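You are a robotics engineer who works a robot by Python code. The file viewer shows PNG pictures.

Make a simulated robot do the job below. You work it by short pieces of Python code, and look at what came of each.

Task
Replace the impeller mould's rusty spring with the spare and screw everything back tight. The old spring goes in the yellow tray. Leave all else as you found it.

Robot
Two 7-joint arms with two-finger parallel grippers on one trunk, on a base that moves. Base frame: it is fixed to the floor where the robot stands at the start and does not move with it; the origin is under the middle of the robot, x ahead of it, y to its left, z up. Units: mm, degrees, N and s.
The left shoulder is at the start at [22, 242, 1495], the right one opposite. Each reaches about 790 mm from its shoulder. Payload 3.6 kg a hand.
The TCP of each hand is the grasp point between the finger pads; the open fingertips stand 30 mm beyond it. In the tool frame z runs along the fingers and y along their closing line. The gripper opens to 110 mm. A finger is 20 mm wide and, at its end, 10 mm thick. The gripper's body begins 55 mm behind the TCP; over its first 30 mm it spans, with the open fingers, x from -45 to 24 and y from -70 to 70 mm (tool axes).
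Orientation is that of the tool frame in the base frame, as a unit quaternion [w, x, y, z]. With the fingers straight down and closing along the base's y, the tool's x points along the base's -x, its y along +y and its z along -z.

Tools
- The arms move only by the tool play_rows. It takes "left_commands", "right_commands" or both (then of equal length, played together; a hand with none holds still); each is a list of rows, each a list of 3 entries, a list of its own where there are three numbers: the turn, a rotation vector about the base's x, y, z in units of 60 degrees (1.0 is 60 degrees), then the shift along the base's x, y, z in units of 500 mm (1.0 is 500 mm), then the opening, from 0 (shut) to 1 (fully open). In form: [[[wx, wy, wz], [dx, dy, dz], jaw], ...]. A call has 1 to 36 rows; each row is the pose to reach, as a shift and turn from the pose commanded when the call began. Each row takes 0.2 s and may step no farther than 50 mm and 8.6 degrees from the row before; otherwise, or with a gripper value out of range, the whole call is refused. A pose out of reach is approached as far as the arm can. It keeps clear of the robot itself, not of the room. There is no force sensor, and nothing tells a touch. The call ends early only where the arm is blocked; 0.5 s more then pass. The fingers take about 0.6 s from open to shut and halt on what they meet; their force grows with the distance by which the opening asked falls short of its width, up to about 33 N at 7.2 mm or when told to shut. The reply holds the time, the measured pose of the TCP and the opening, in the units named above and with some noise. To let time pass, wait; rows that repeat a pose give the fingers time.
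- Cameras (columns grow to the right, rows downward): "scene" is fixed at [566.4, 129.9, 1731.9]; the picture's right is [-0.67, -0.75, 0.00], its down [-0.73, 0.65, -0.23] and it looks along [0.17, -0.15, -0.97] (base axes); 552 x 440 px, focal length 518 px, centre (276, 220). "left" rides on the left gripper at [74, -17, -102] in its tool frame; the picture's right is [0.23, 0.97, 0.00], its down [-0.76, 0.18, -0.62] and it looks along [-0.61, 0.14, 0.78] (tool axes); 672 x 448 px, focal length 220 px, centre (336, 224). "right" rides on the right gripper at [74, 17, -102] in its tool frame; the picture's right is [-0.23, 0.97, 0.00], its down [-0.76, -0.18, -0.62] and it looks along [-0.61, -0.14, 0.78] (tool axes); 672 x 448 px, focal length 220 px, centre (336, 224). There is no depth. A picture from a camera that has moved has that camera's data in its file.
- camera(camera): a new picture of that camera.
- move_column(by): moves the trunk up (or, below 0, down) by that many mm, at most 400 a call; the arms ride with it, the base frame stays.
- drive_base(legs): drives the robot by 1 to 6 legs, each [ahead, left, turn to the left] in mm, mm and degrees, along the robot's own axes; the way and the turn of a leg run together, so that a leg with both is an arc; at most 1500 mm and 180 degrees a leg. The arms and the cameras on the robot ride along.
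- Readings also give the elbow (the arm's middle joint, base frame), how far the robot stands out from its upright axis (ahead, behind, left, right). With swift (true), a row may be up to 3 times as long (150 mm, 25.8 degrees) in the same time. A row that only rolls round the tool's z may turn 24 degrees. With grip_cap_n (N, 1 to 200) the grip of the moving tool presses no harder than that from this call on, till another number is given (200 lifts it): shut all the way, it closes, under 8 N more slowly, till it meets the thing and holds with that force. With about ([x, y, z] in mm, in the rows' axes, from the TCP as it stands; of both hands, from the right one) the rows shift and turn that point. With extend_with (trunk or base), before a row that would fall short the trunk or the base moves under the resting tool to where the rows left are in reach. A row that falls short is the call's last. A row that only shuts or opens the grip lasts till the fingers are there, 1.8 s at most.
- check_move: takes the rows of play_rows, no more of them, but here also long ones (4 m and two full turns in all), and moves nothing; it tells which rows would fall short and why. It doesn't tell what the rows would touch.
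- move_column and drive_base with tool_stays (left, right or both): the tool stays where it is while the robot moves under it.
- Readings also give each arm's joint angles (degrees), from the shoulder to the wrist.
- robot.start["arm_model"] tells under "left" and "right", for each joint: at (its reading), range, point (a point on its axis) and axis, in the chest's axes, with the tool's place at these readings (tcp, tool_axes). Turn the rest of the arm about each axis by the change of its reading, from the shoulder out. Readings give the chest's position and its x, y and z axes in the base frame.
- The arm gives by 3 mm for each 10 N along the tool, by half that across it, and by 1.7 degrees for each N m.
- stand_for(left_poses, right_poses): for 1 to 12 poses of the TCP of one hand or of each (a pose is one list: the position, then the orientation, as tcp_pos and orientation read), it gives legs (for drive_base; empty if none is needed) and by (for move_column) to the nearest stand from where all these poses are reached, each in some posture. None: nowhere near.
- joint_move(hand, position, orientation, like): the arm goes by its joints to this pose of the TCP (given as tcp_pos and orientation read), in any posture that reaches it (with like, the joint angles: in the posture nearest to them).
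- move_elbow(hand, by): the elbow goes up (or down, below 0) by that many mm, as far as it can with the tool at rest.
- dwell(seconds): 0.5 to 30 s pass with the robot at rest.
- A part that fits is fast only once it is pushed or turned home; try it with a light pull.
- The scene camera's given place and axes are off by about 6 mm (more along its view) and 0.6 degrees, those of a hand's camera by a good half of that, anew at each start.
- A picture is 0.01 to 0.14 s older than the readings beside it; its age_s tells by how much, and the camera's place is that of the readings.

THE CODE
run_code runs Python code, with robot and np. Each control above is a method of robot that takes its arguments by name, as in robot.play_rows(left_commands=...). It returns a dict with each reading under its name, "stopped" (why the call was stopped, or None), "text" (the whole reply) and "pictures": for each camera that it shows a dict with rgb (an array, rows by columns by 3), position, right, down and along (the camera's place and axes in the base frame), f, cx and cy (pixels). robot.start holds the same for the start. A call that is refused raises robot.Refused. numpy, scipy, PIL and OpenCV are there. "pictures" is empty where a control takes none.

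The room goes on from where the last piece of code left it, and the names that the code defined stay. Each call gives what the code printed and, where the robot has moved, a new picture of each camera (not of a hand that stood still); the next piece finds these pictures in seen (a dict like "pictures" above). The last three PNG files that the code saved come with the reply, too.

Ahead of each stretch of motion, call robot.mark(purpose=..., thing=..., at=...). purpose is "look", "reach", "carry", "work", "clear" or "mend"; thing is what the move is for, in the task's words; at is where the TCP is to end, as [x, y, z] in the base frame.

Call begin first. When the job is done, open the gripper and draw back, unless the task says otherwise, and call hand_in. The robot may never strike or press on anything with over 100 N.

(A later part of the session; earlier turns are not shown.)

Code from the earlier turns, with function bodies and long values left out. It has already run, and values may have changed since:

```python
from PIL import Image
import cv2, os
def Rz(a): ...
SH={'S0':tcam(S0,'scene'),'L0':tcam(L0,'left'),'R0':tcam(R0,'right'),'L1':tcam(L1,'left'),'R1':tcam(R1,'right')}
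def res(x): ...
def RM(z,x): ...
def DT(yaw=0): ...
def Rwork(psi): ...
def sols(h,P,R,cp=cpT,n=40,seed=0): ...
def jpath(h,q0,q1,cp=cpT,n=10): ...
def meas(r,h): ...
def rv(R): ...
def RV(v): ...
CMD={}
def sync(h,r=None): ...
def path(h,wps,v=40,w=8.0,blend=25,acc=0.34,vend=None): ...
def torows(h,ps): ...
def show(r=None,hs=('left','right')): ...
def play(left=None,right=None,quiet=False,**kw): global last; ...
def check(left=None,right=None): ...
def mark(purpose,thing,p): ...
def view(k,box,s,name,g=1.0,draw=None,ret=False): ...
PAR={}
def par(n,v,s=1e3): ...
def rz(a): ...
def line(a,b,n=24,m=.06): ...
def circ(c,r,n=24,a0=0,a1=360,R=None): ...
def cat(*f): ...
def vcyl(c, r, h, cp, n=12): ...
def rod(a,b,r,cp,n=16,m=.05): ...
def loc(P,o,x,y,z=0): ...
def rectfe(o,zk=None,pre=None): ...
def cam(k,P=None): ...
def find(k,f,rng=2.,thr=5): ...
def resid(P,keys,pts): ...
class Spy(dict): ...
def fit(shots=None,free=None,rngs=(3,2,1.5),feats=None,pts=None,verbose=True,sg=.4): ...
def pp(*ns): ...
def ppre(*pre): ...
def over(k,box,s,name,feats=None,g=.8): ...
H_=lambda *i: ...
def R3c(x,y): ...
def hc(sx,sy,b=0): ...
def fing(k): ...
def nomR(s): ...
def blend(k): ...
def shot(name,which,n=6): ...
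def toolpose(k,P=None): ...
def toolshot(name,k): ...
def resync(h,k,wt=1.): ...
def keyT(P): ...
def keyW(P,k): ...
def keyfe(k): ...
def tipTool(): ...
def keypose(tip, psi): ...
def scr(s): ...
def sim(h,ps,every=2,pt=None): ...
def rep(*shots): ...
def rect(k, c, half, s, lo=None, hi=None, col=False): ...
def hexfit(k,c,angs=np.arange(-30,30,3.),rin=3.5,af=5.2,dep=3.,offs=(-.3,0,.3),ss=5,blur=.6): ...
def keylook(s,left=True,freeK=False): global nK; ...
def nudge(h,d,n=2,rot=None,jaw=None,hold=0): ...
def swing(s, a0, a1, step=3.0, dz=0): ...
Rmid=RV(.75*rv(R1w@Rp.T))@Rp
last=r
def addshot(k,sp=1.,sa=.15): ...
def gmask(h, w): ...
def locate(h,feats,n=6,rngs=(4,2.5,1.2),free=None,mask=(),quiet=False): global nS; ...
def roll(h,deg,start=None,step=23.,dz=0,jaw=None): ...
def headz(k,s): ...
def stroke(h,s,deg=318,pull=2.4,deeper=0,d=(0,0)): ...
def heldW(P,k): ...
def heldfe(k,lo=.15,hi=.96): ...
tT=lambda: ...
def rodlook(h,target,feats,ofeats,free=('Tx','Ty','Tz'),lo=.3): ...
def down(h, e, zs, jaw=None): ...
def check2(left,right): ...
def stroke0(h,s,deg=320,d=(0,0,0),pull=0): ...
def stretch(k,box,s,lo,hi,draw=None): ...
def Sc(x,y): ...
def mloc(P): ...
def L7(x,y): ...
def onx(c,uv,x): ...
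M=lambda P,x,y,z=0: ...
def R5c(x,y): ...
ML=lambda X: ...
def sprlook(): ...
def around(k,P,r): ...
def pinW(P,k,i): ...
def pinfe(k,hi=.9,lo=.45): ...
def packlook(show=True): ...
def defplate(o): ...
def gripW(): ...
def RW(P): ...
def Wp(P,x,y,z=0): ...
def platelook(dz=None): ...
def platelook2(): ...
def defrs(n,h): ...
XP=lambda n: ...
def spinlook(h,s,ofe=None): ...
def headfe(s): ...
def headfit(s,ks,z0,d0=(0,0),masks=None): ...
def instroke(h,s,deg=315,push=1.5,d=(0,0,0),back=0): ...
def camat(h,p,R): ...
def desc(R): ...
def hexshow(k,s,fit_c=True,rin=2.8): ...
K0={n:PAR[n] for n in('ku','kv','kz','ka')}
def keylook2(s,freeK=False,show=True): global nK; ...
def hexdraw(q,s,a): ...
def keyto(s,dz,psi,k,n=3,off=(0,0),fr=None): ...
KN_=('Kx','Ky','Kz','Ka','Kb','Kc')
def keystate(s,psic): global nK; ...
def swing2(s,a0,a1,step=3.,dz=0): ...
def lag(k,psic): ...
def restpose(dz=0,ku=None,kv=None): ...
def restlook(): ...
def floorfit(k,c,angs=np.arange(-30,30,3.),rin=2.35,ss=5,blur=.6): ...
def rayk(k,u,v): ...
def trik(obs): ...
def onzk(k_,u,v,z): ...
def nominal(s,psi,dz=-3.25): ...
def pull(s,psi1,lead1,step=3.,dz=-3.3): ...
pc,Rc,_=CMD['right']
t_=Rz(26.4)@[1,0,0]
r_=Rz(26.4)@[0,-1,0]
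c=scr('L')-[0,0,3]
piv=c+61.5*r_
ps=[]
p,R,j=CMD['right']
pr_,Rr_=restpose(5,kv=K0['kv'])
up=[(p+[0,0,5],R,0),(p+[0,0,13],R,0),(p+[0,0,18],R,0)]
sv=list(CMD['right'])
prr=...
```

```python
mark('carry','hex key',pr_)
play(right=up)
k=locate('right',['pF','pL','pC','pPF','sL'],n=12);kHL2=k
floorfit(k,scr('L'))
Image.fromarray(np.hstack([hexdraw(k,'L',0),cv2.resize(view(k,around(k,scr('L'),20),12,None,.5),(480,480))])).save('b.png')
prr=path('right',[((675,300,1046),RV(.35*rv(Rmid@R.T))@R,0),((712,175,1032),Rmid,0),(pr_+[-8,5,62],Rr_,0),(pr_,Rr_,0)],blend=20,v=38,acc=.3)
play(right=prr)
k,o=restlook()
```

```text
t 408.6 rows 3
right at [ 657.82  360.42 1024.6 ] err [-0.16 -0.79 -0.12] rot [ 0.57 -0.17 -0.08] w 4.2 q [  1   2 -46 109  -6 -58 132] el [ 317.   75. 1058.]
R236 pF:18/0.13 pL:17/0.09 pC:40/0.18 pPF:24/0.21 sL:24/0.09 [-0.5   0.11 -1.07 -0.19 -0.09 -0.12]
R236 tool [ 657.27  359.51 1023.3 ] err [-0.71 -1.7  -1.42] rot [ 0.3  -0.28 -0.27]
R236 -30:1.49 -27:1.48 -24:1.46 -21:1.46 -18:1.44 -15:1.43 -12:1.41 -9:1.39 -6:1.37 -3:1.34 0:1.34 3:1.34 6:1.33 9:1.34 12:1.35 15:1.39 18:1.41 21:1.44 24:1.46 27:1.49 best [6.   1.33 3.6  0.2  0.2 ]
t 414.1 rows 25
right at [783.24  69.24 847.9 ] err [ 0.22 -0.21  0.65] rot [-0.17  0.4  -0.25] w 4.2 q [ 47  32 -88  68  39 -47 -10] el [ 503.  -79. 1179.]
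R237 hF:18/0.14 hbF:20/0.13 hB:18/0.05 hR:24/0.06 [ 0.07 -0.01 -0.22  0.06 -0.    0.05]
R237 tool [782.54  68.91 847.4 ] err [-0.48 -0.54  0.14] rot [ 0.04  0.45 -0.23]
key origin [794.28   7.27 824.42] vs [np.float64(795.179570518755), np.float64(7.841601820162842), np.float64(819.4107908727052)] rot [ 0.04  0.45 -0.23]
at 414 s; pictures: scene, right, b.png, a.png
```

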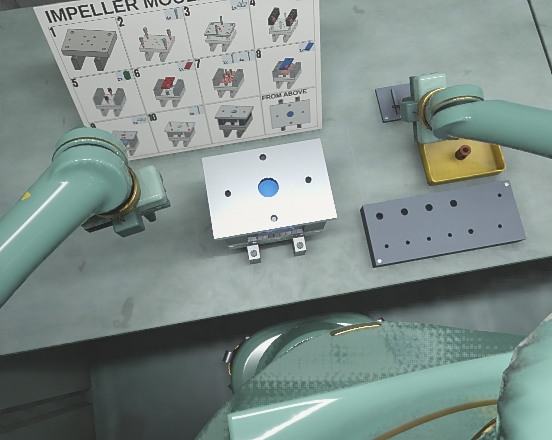

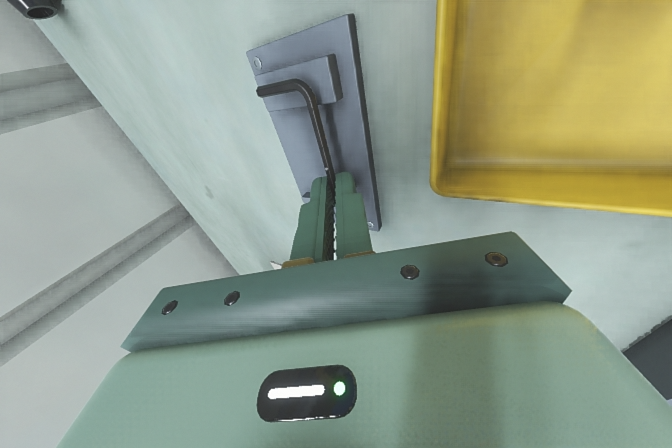

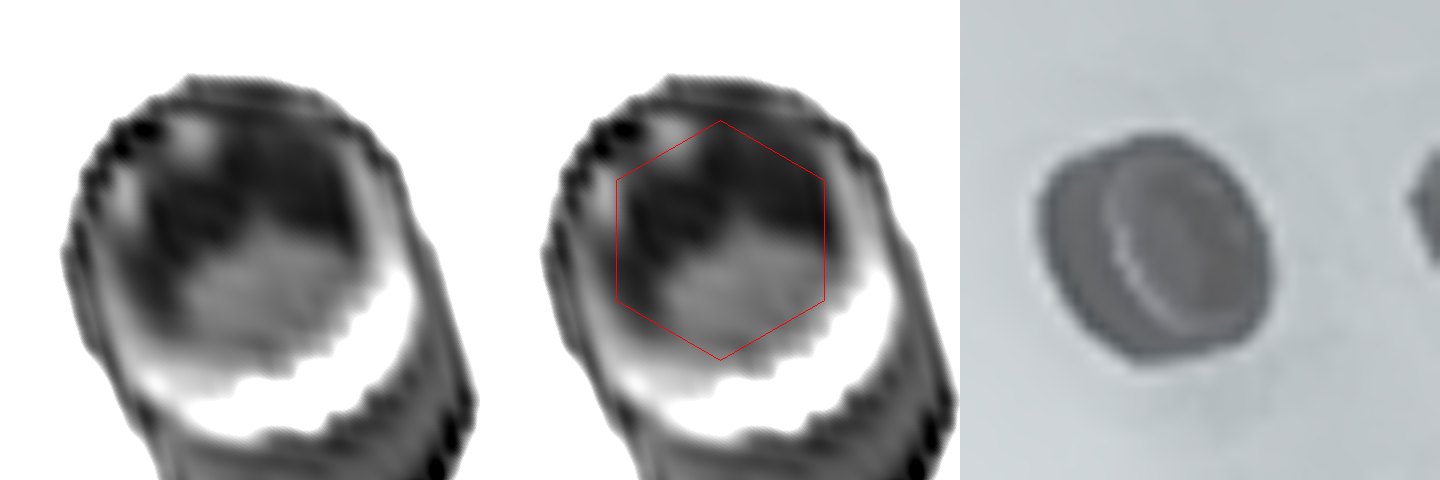

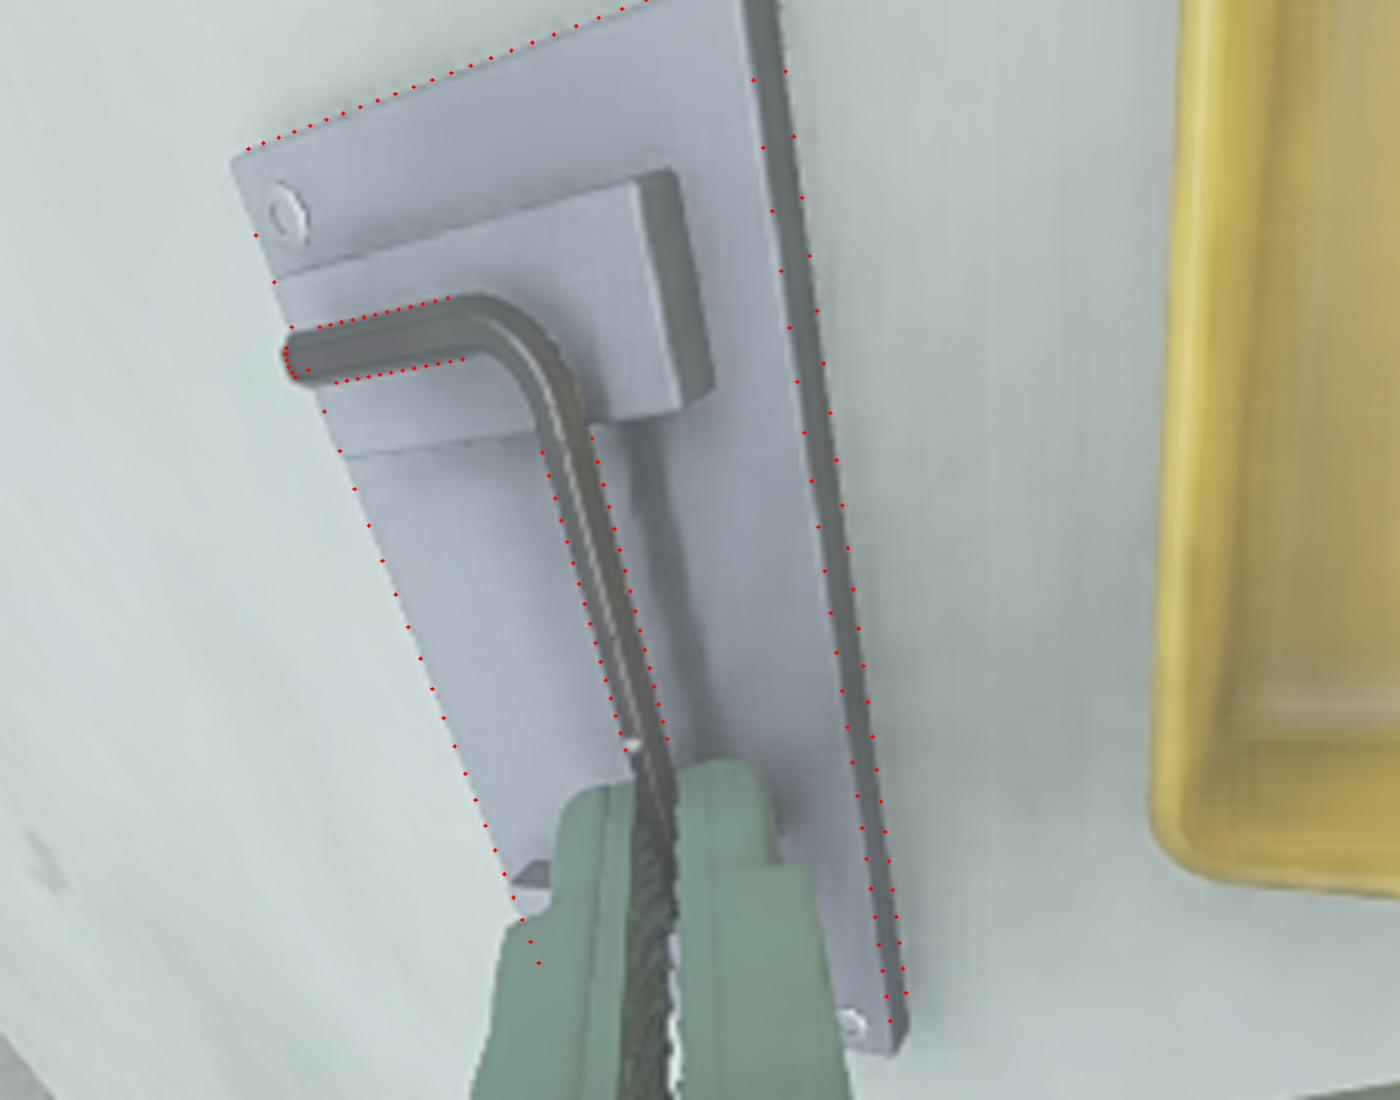

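```python
e=o-np.array([K0['ku'],K0['kv'],K0['kz']])
ps=down('right',[e[0]*.7,e[1]*.7,e[2]],(3,1.2,.2));ps+=[(ps[-1][0],ps[-1][1],11)]
play(right=ps)
assert last['right_width']>9
p,R,j=CMD['right'];pl_,Rl,_=CMD['left']
endR=np.array([680.,20.,990.])
mark('clear','hex key',endR)
prr=path('right',[(p-22*R[:,2],R,11),(p-60*R[:,2],R,40),(endR,R,70)],blend=10,acc=.25)
pl=path('left',[((600,620,1040),Rl,70)],v=14,acc=.34)
assert check2(pl,prr)
play(left=pl,right=prr)
shot('S11','scene',8);shot('Rend','right',6);shot('Lend','left',6)
Image.fromarray(SH['S11']['img'].astype(np.uint8)).resize((1380,1100),Image.BICUBIC).save('a.png')
print([n for n in SH if SH[n].get('name')=='scene'])
Image.fromarray(robot.start['pictures']['scene']['rgb']).resize((1380,1100),Image.BICUBIC).save('b.png')
```

```text
t 415.2 rows 4
right at [784.16  70.04 841.9 ] err [ 0.51  0.19 -0.54] rot [ 0.11  0.4  -0.33] w 10.8 q [ 47  31 -88  67  39 -46 -10] el [ 505.  -73. 1177.]
every row is in reach
t 417.6 rows 8
left at [ 598.76  619.08 1039.7 ] err [-1.24 -0.92 -0.3 ] rot [-0.54 -0.19  0.32] w 69.7 q [  34   65  -52  122   97 -105  -89] el [ 390.  821. 1254.]
right at [681.11  21.55 989.5 ] err [ 1.11  1.55 -0.5 ] rot [-0.16 -0.02 -0.19] w 70.0 q [ 48  62 -83 118  45 -70   3] el [ 431. -201. 1256.]
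['S0', 'S2', 'S3', 'S4', 'S5', 'S6', 'S7', 'S8', 'S9', 'S10', 'S11', 'tmpS']
at 418 s; pictures: scene, right, left, a.png, b.png
```

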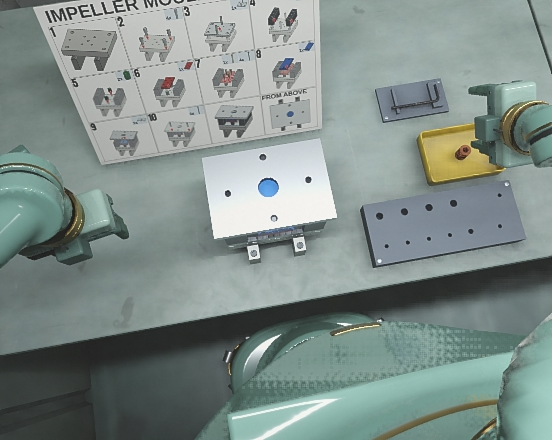

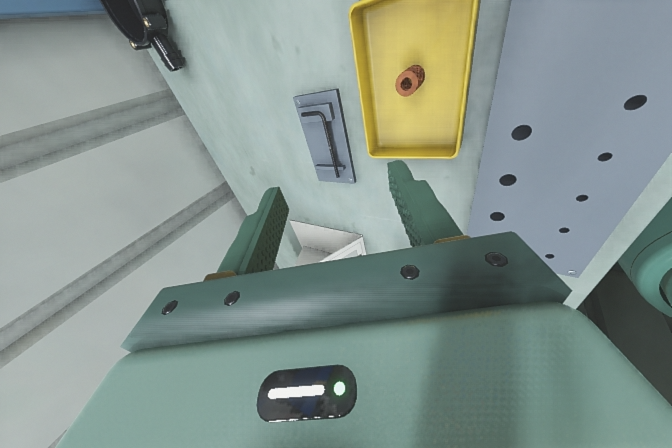

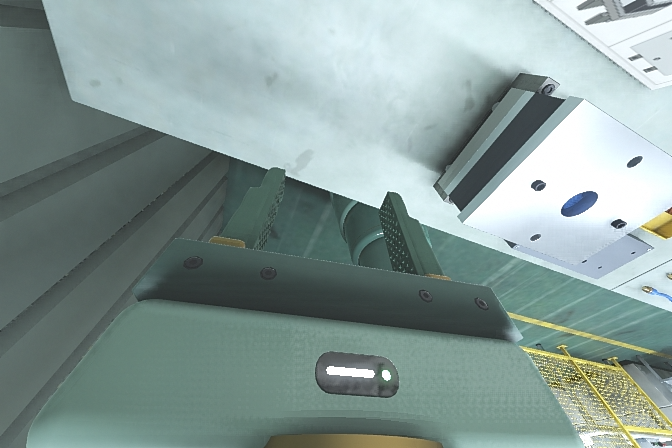

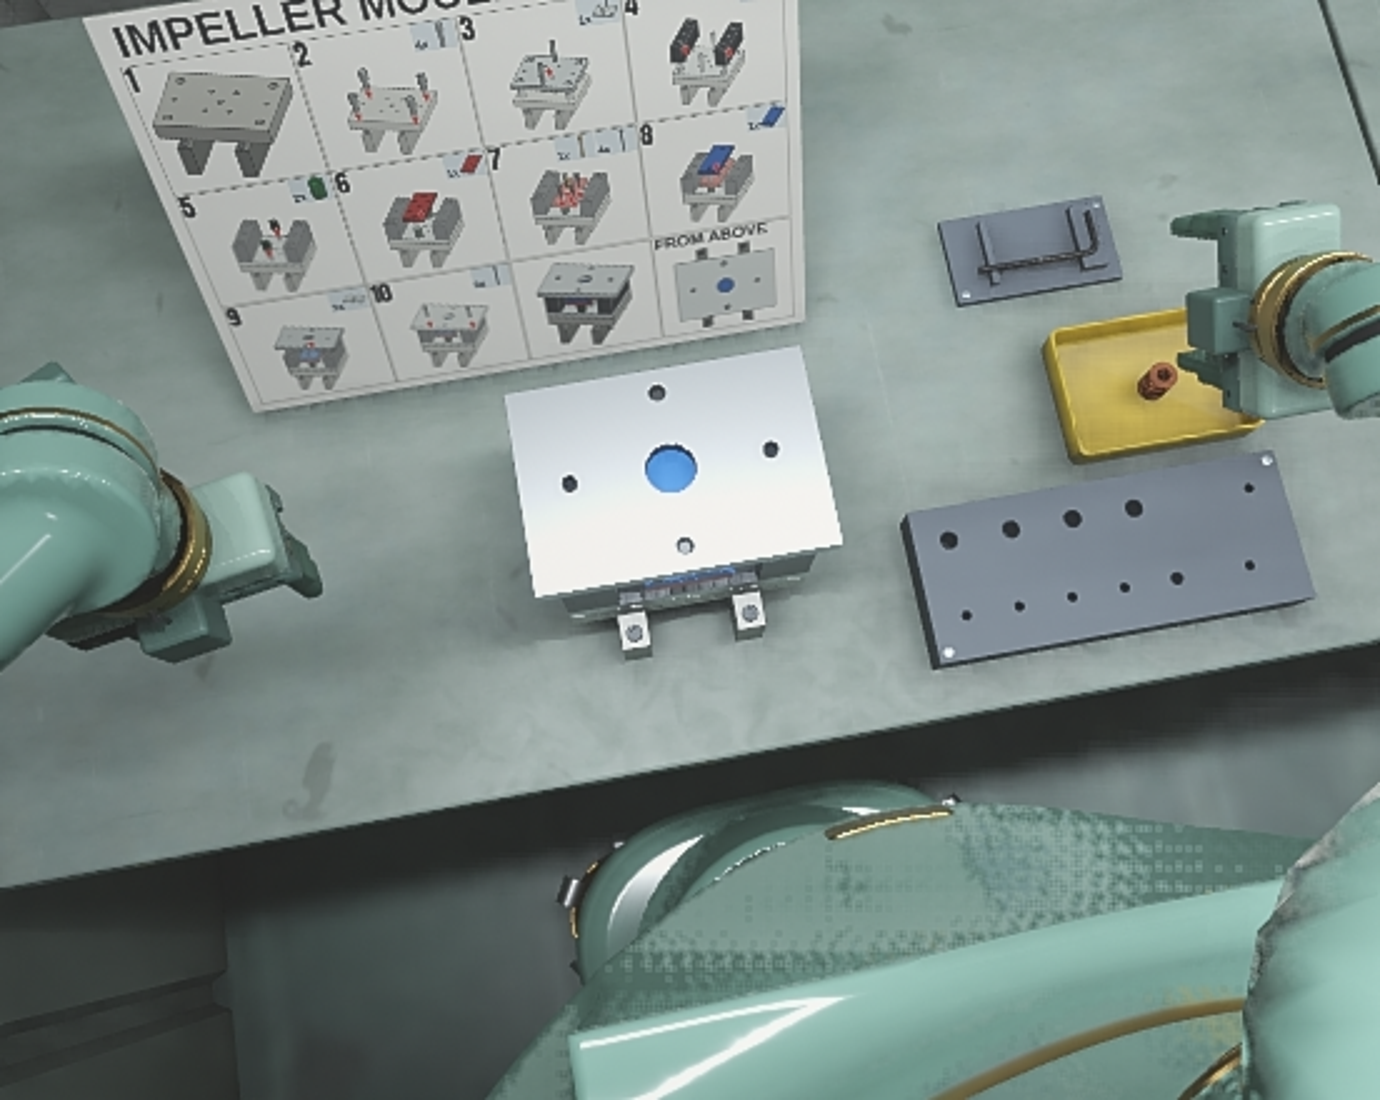

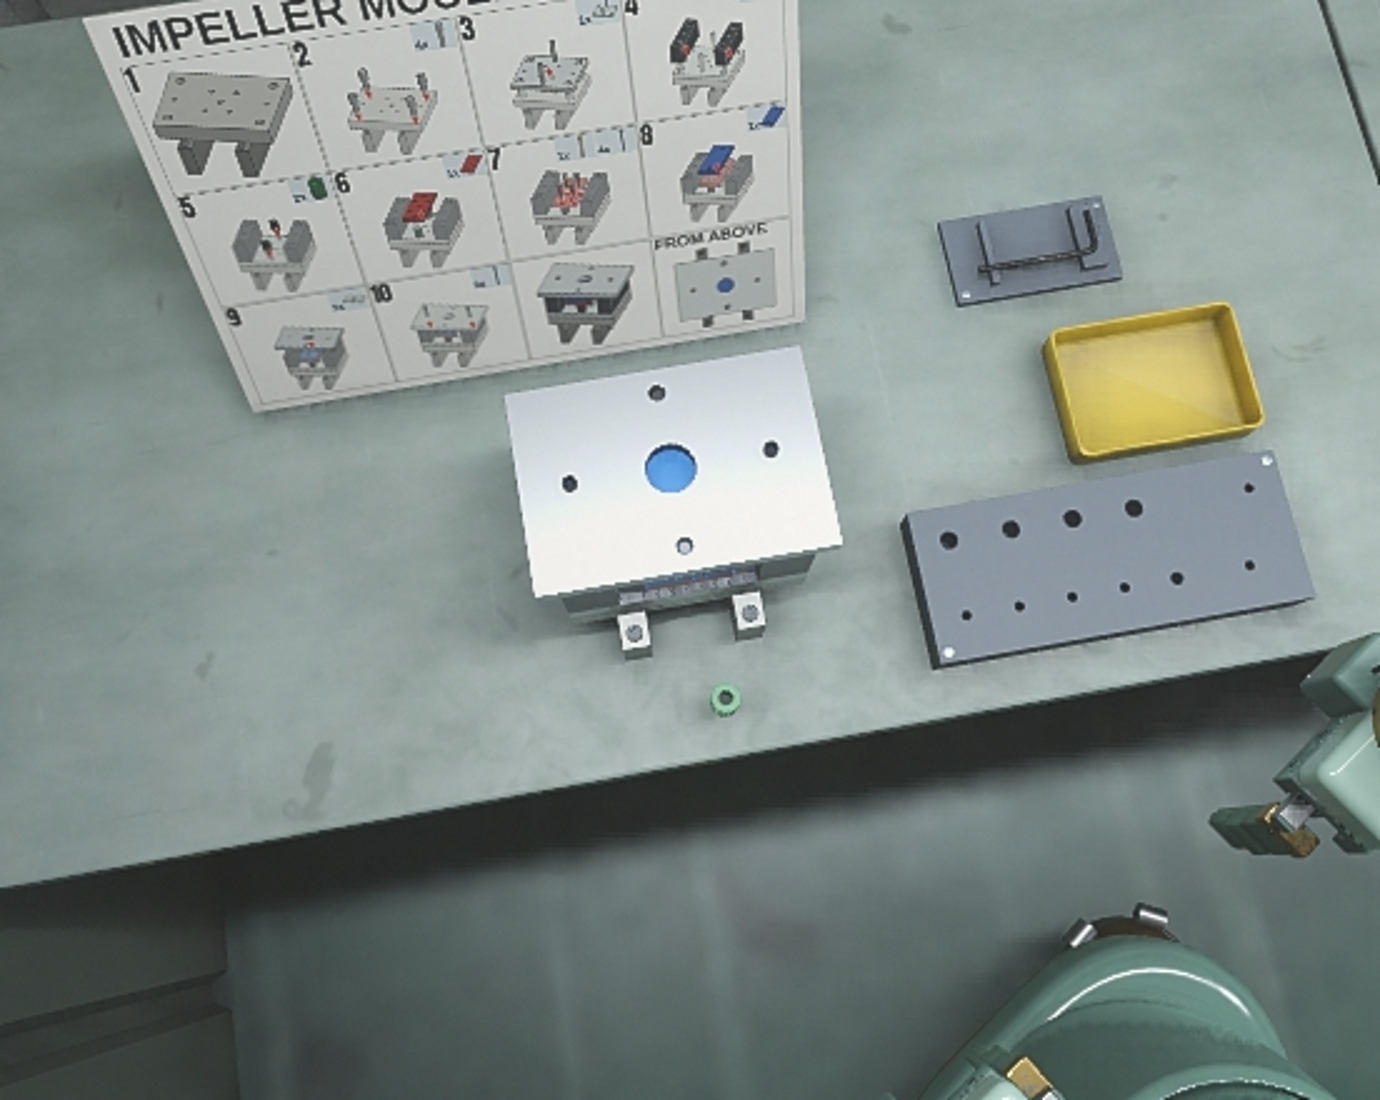

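Request:
hand_in()

```text
Handed in.
```

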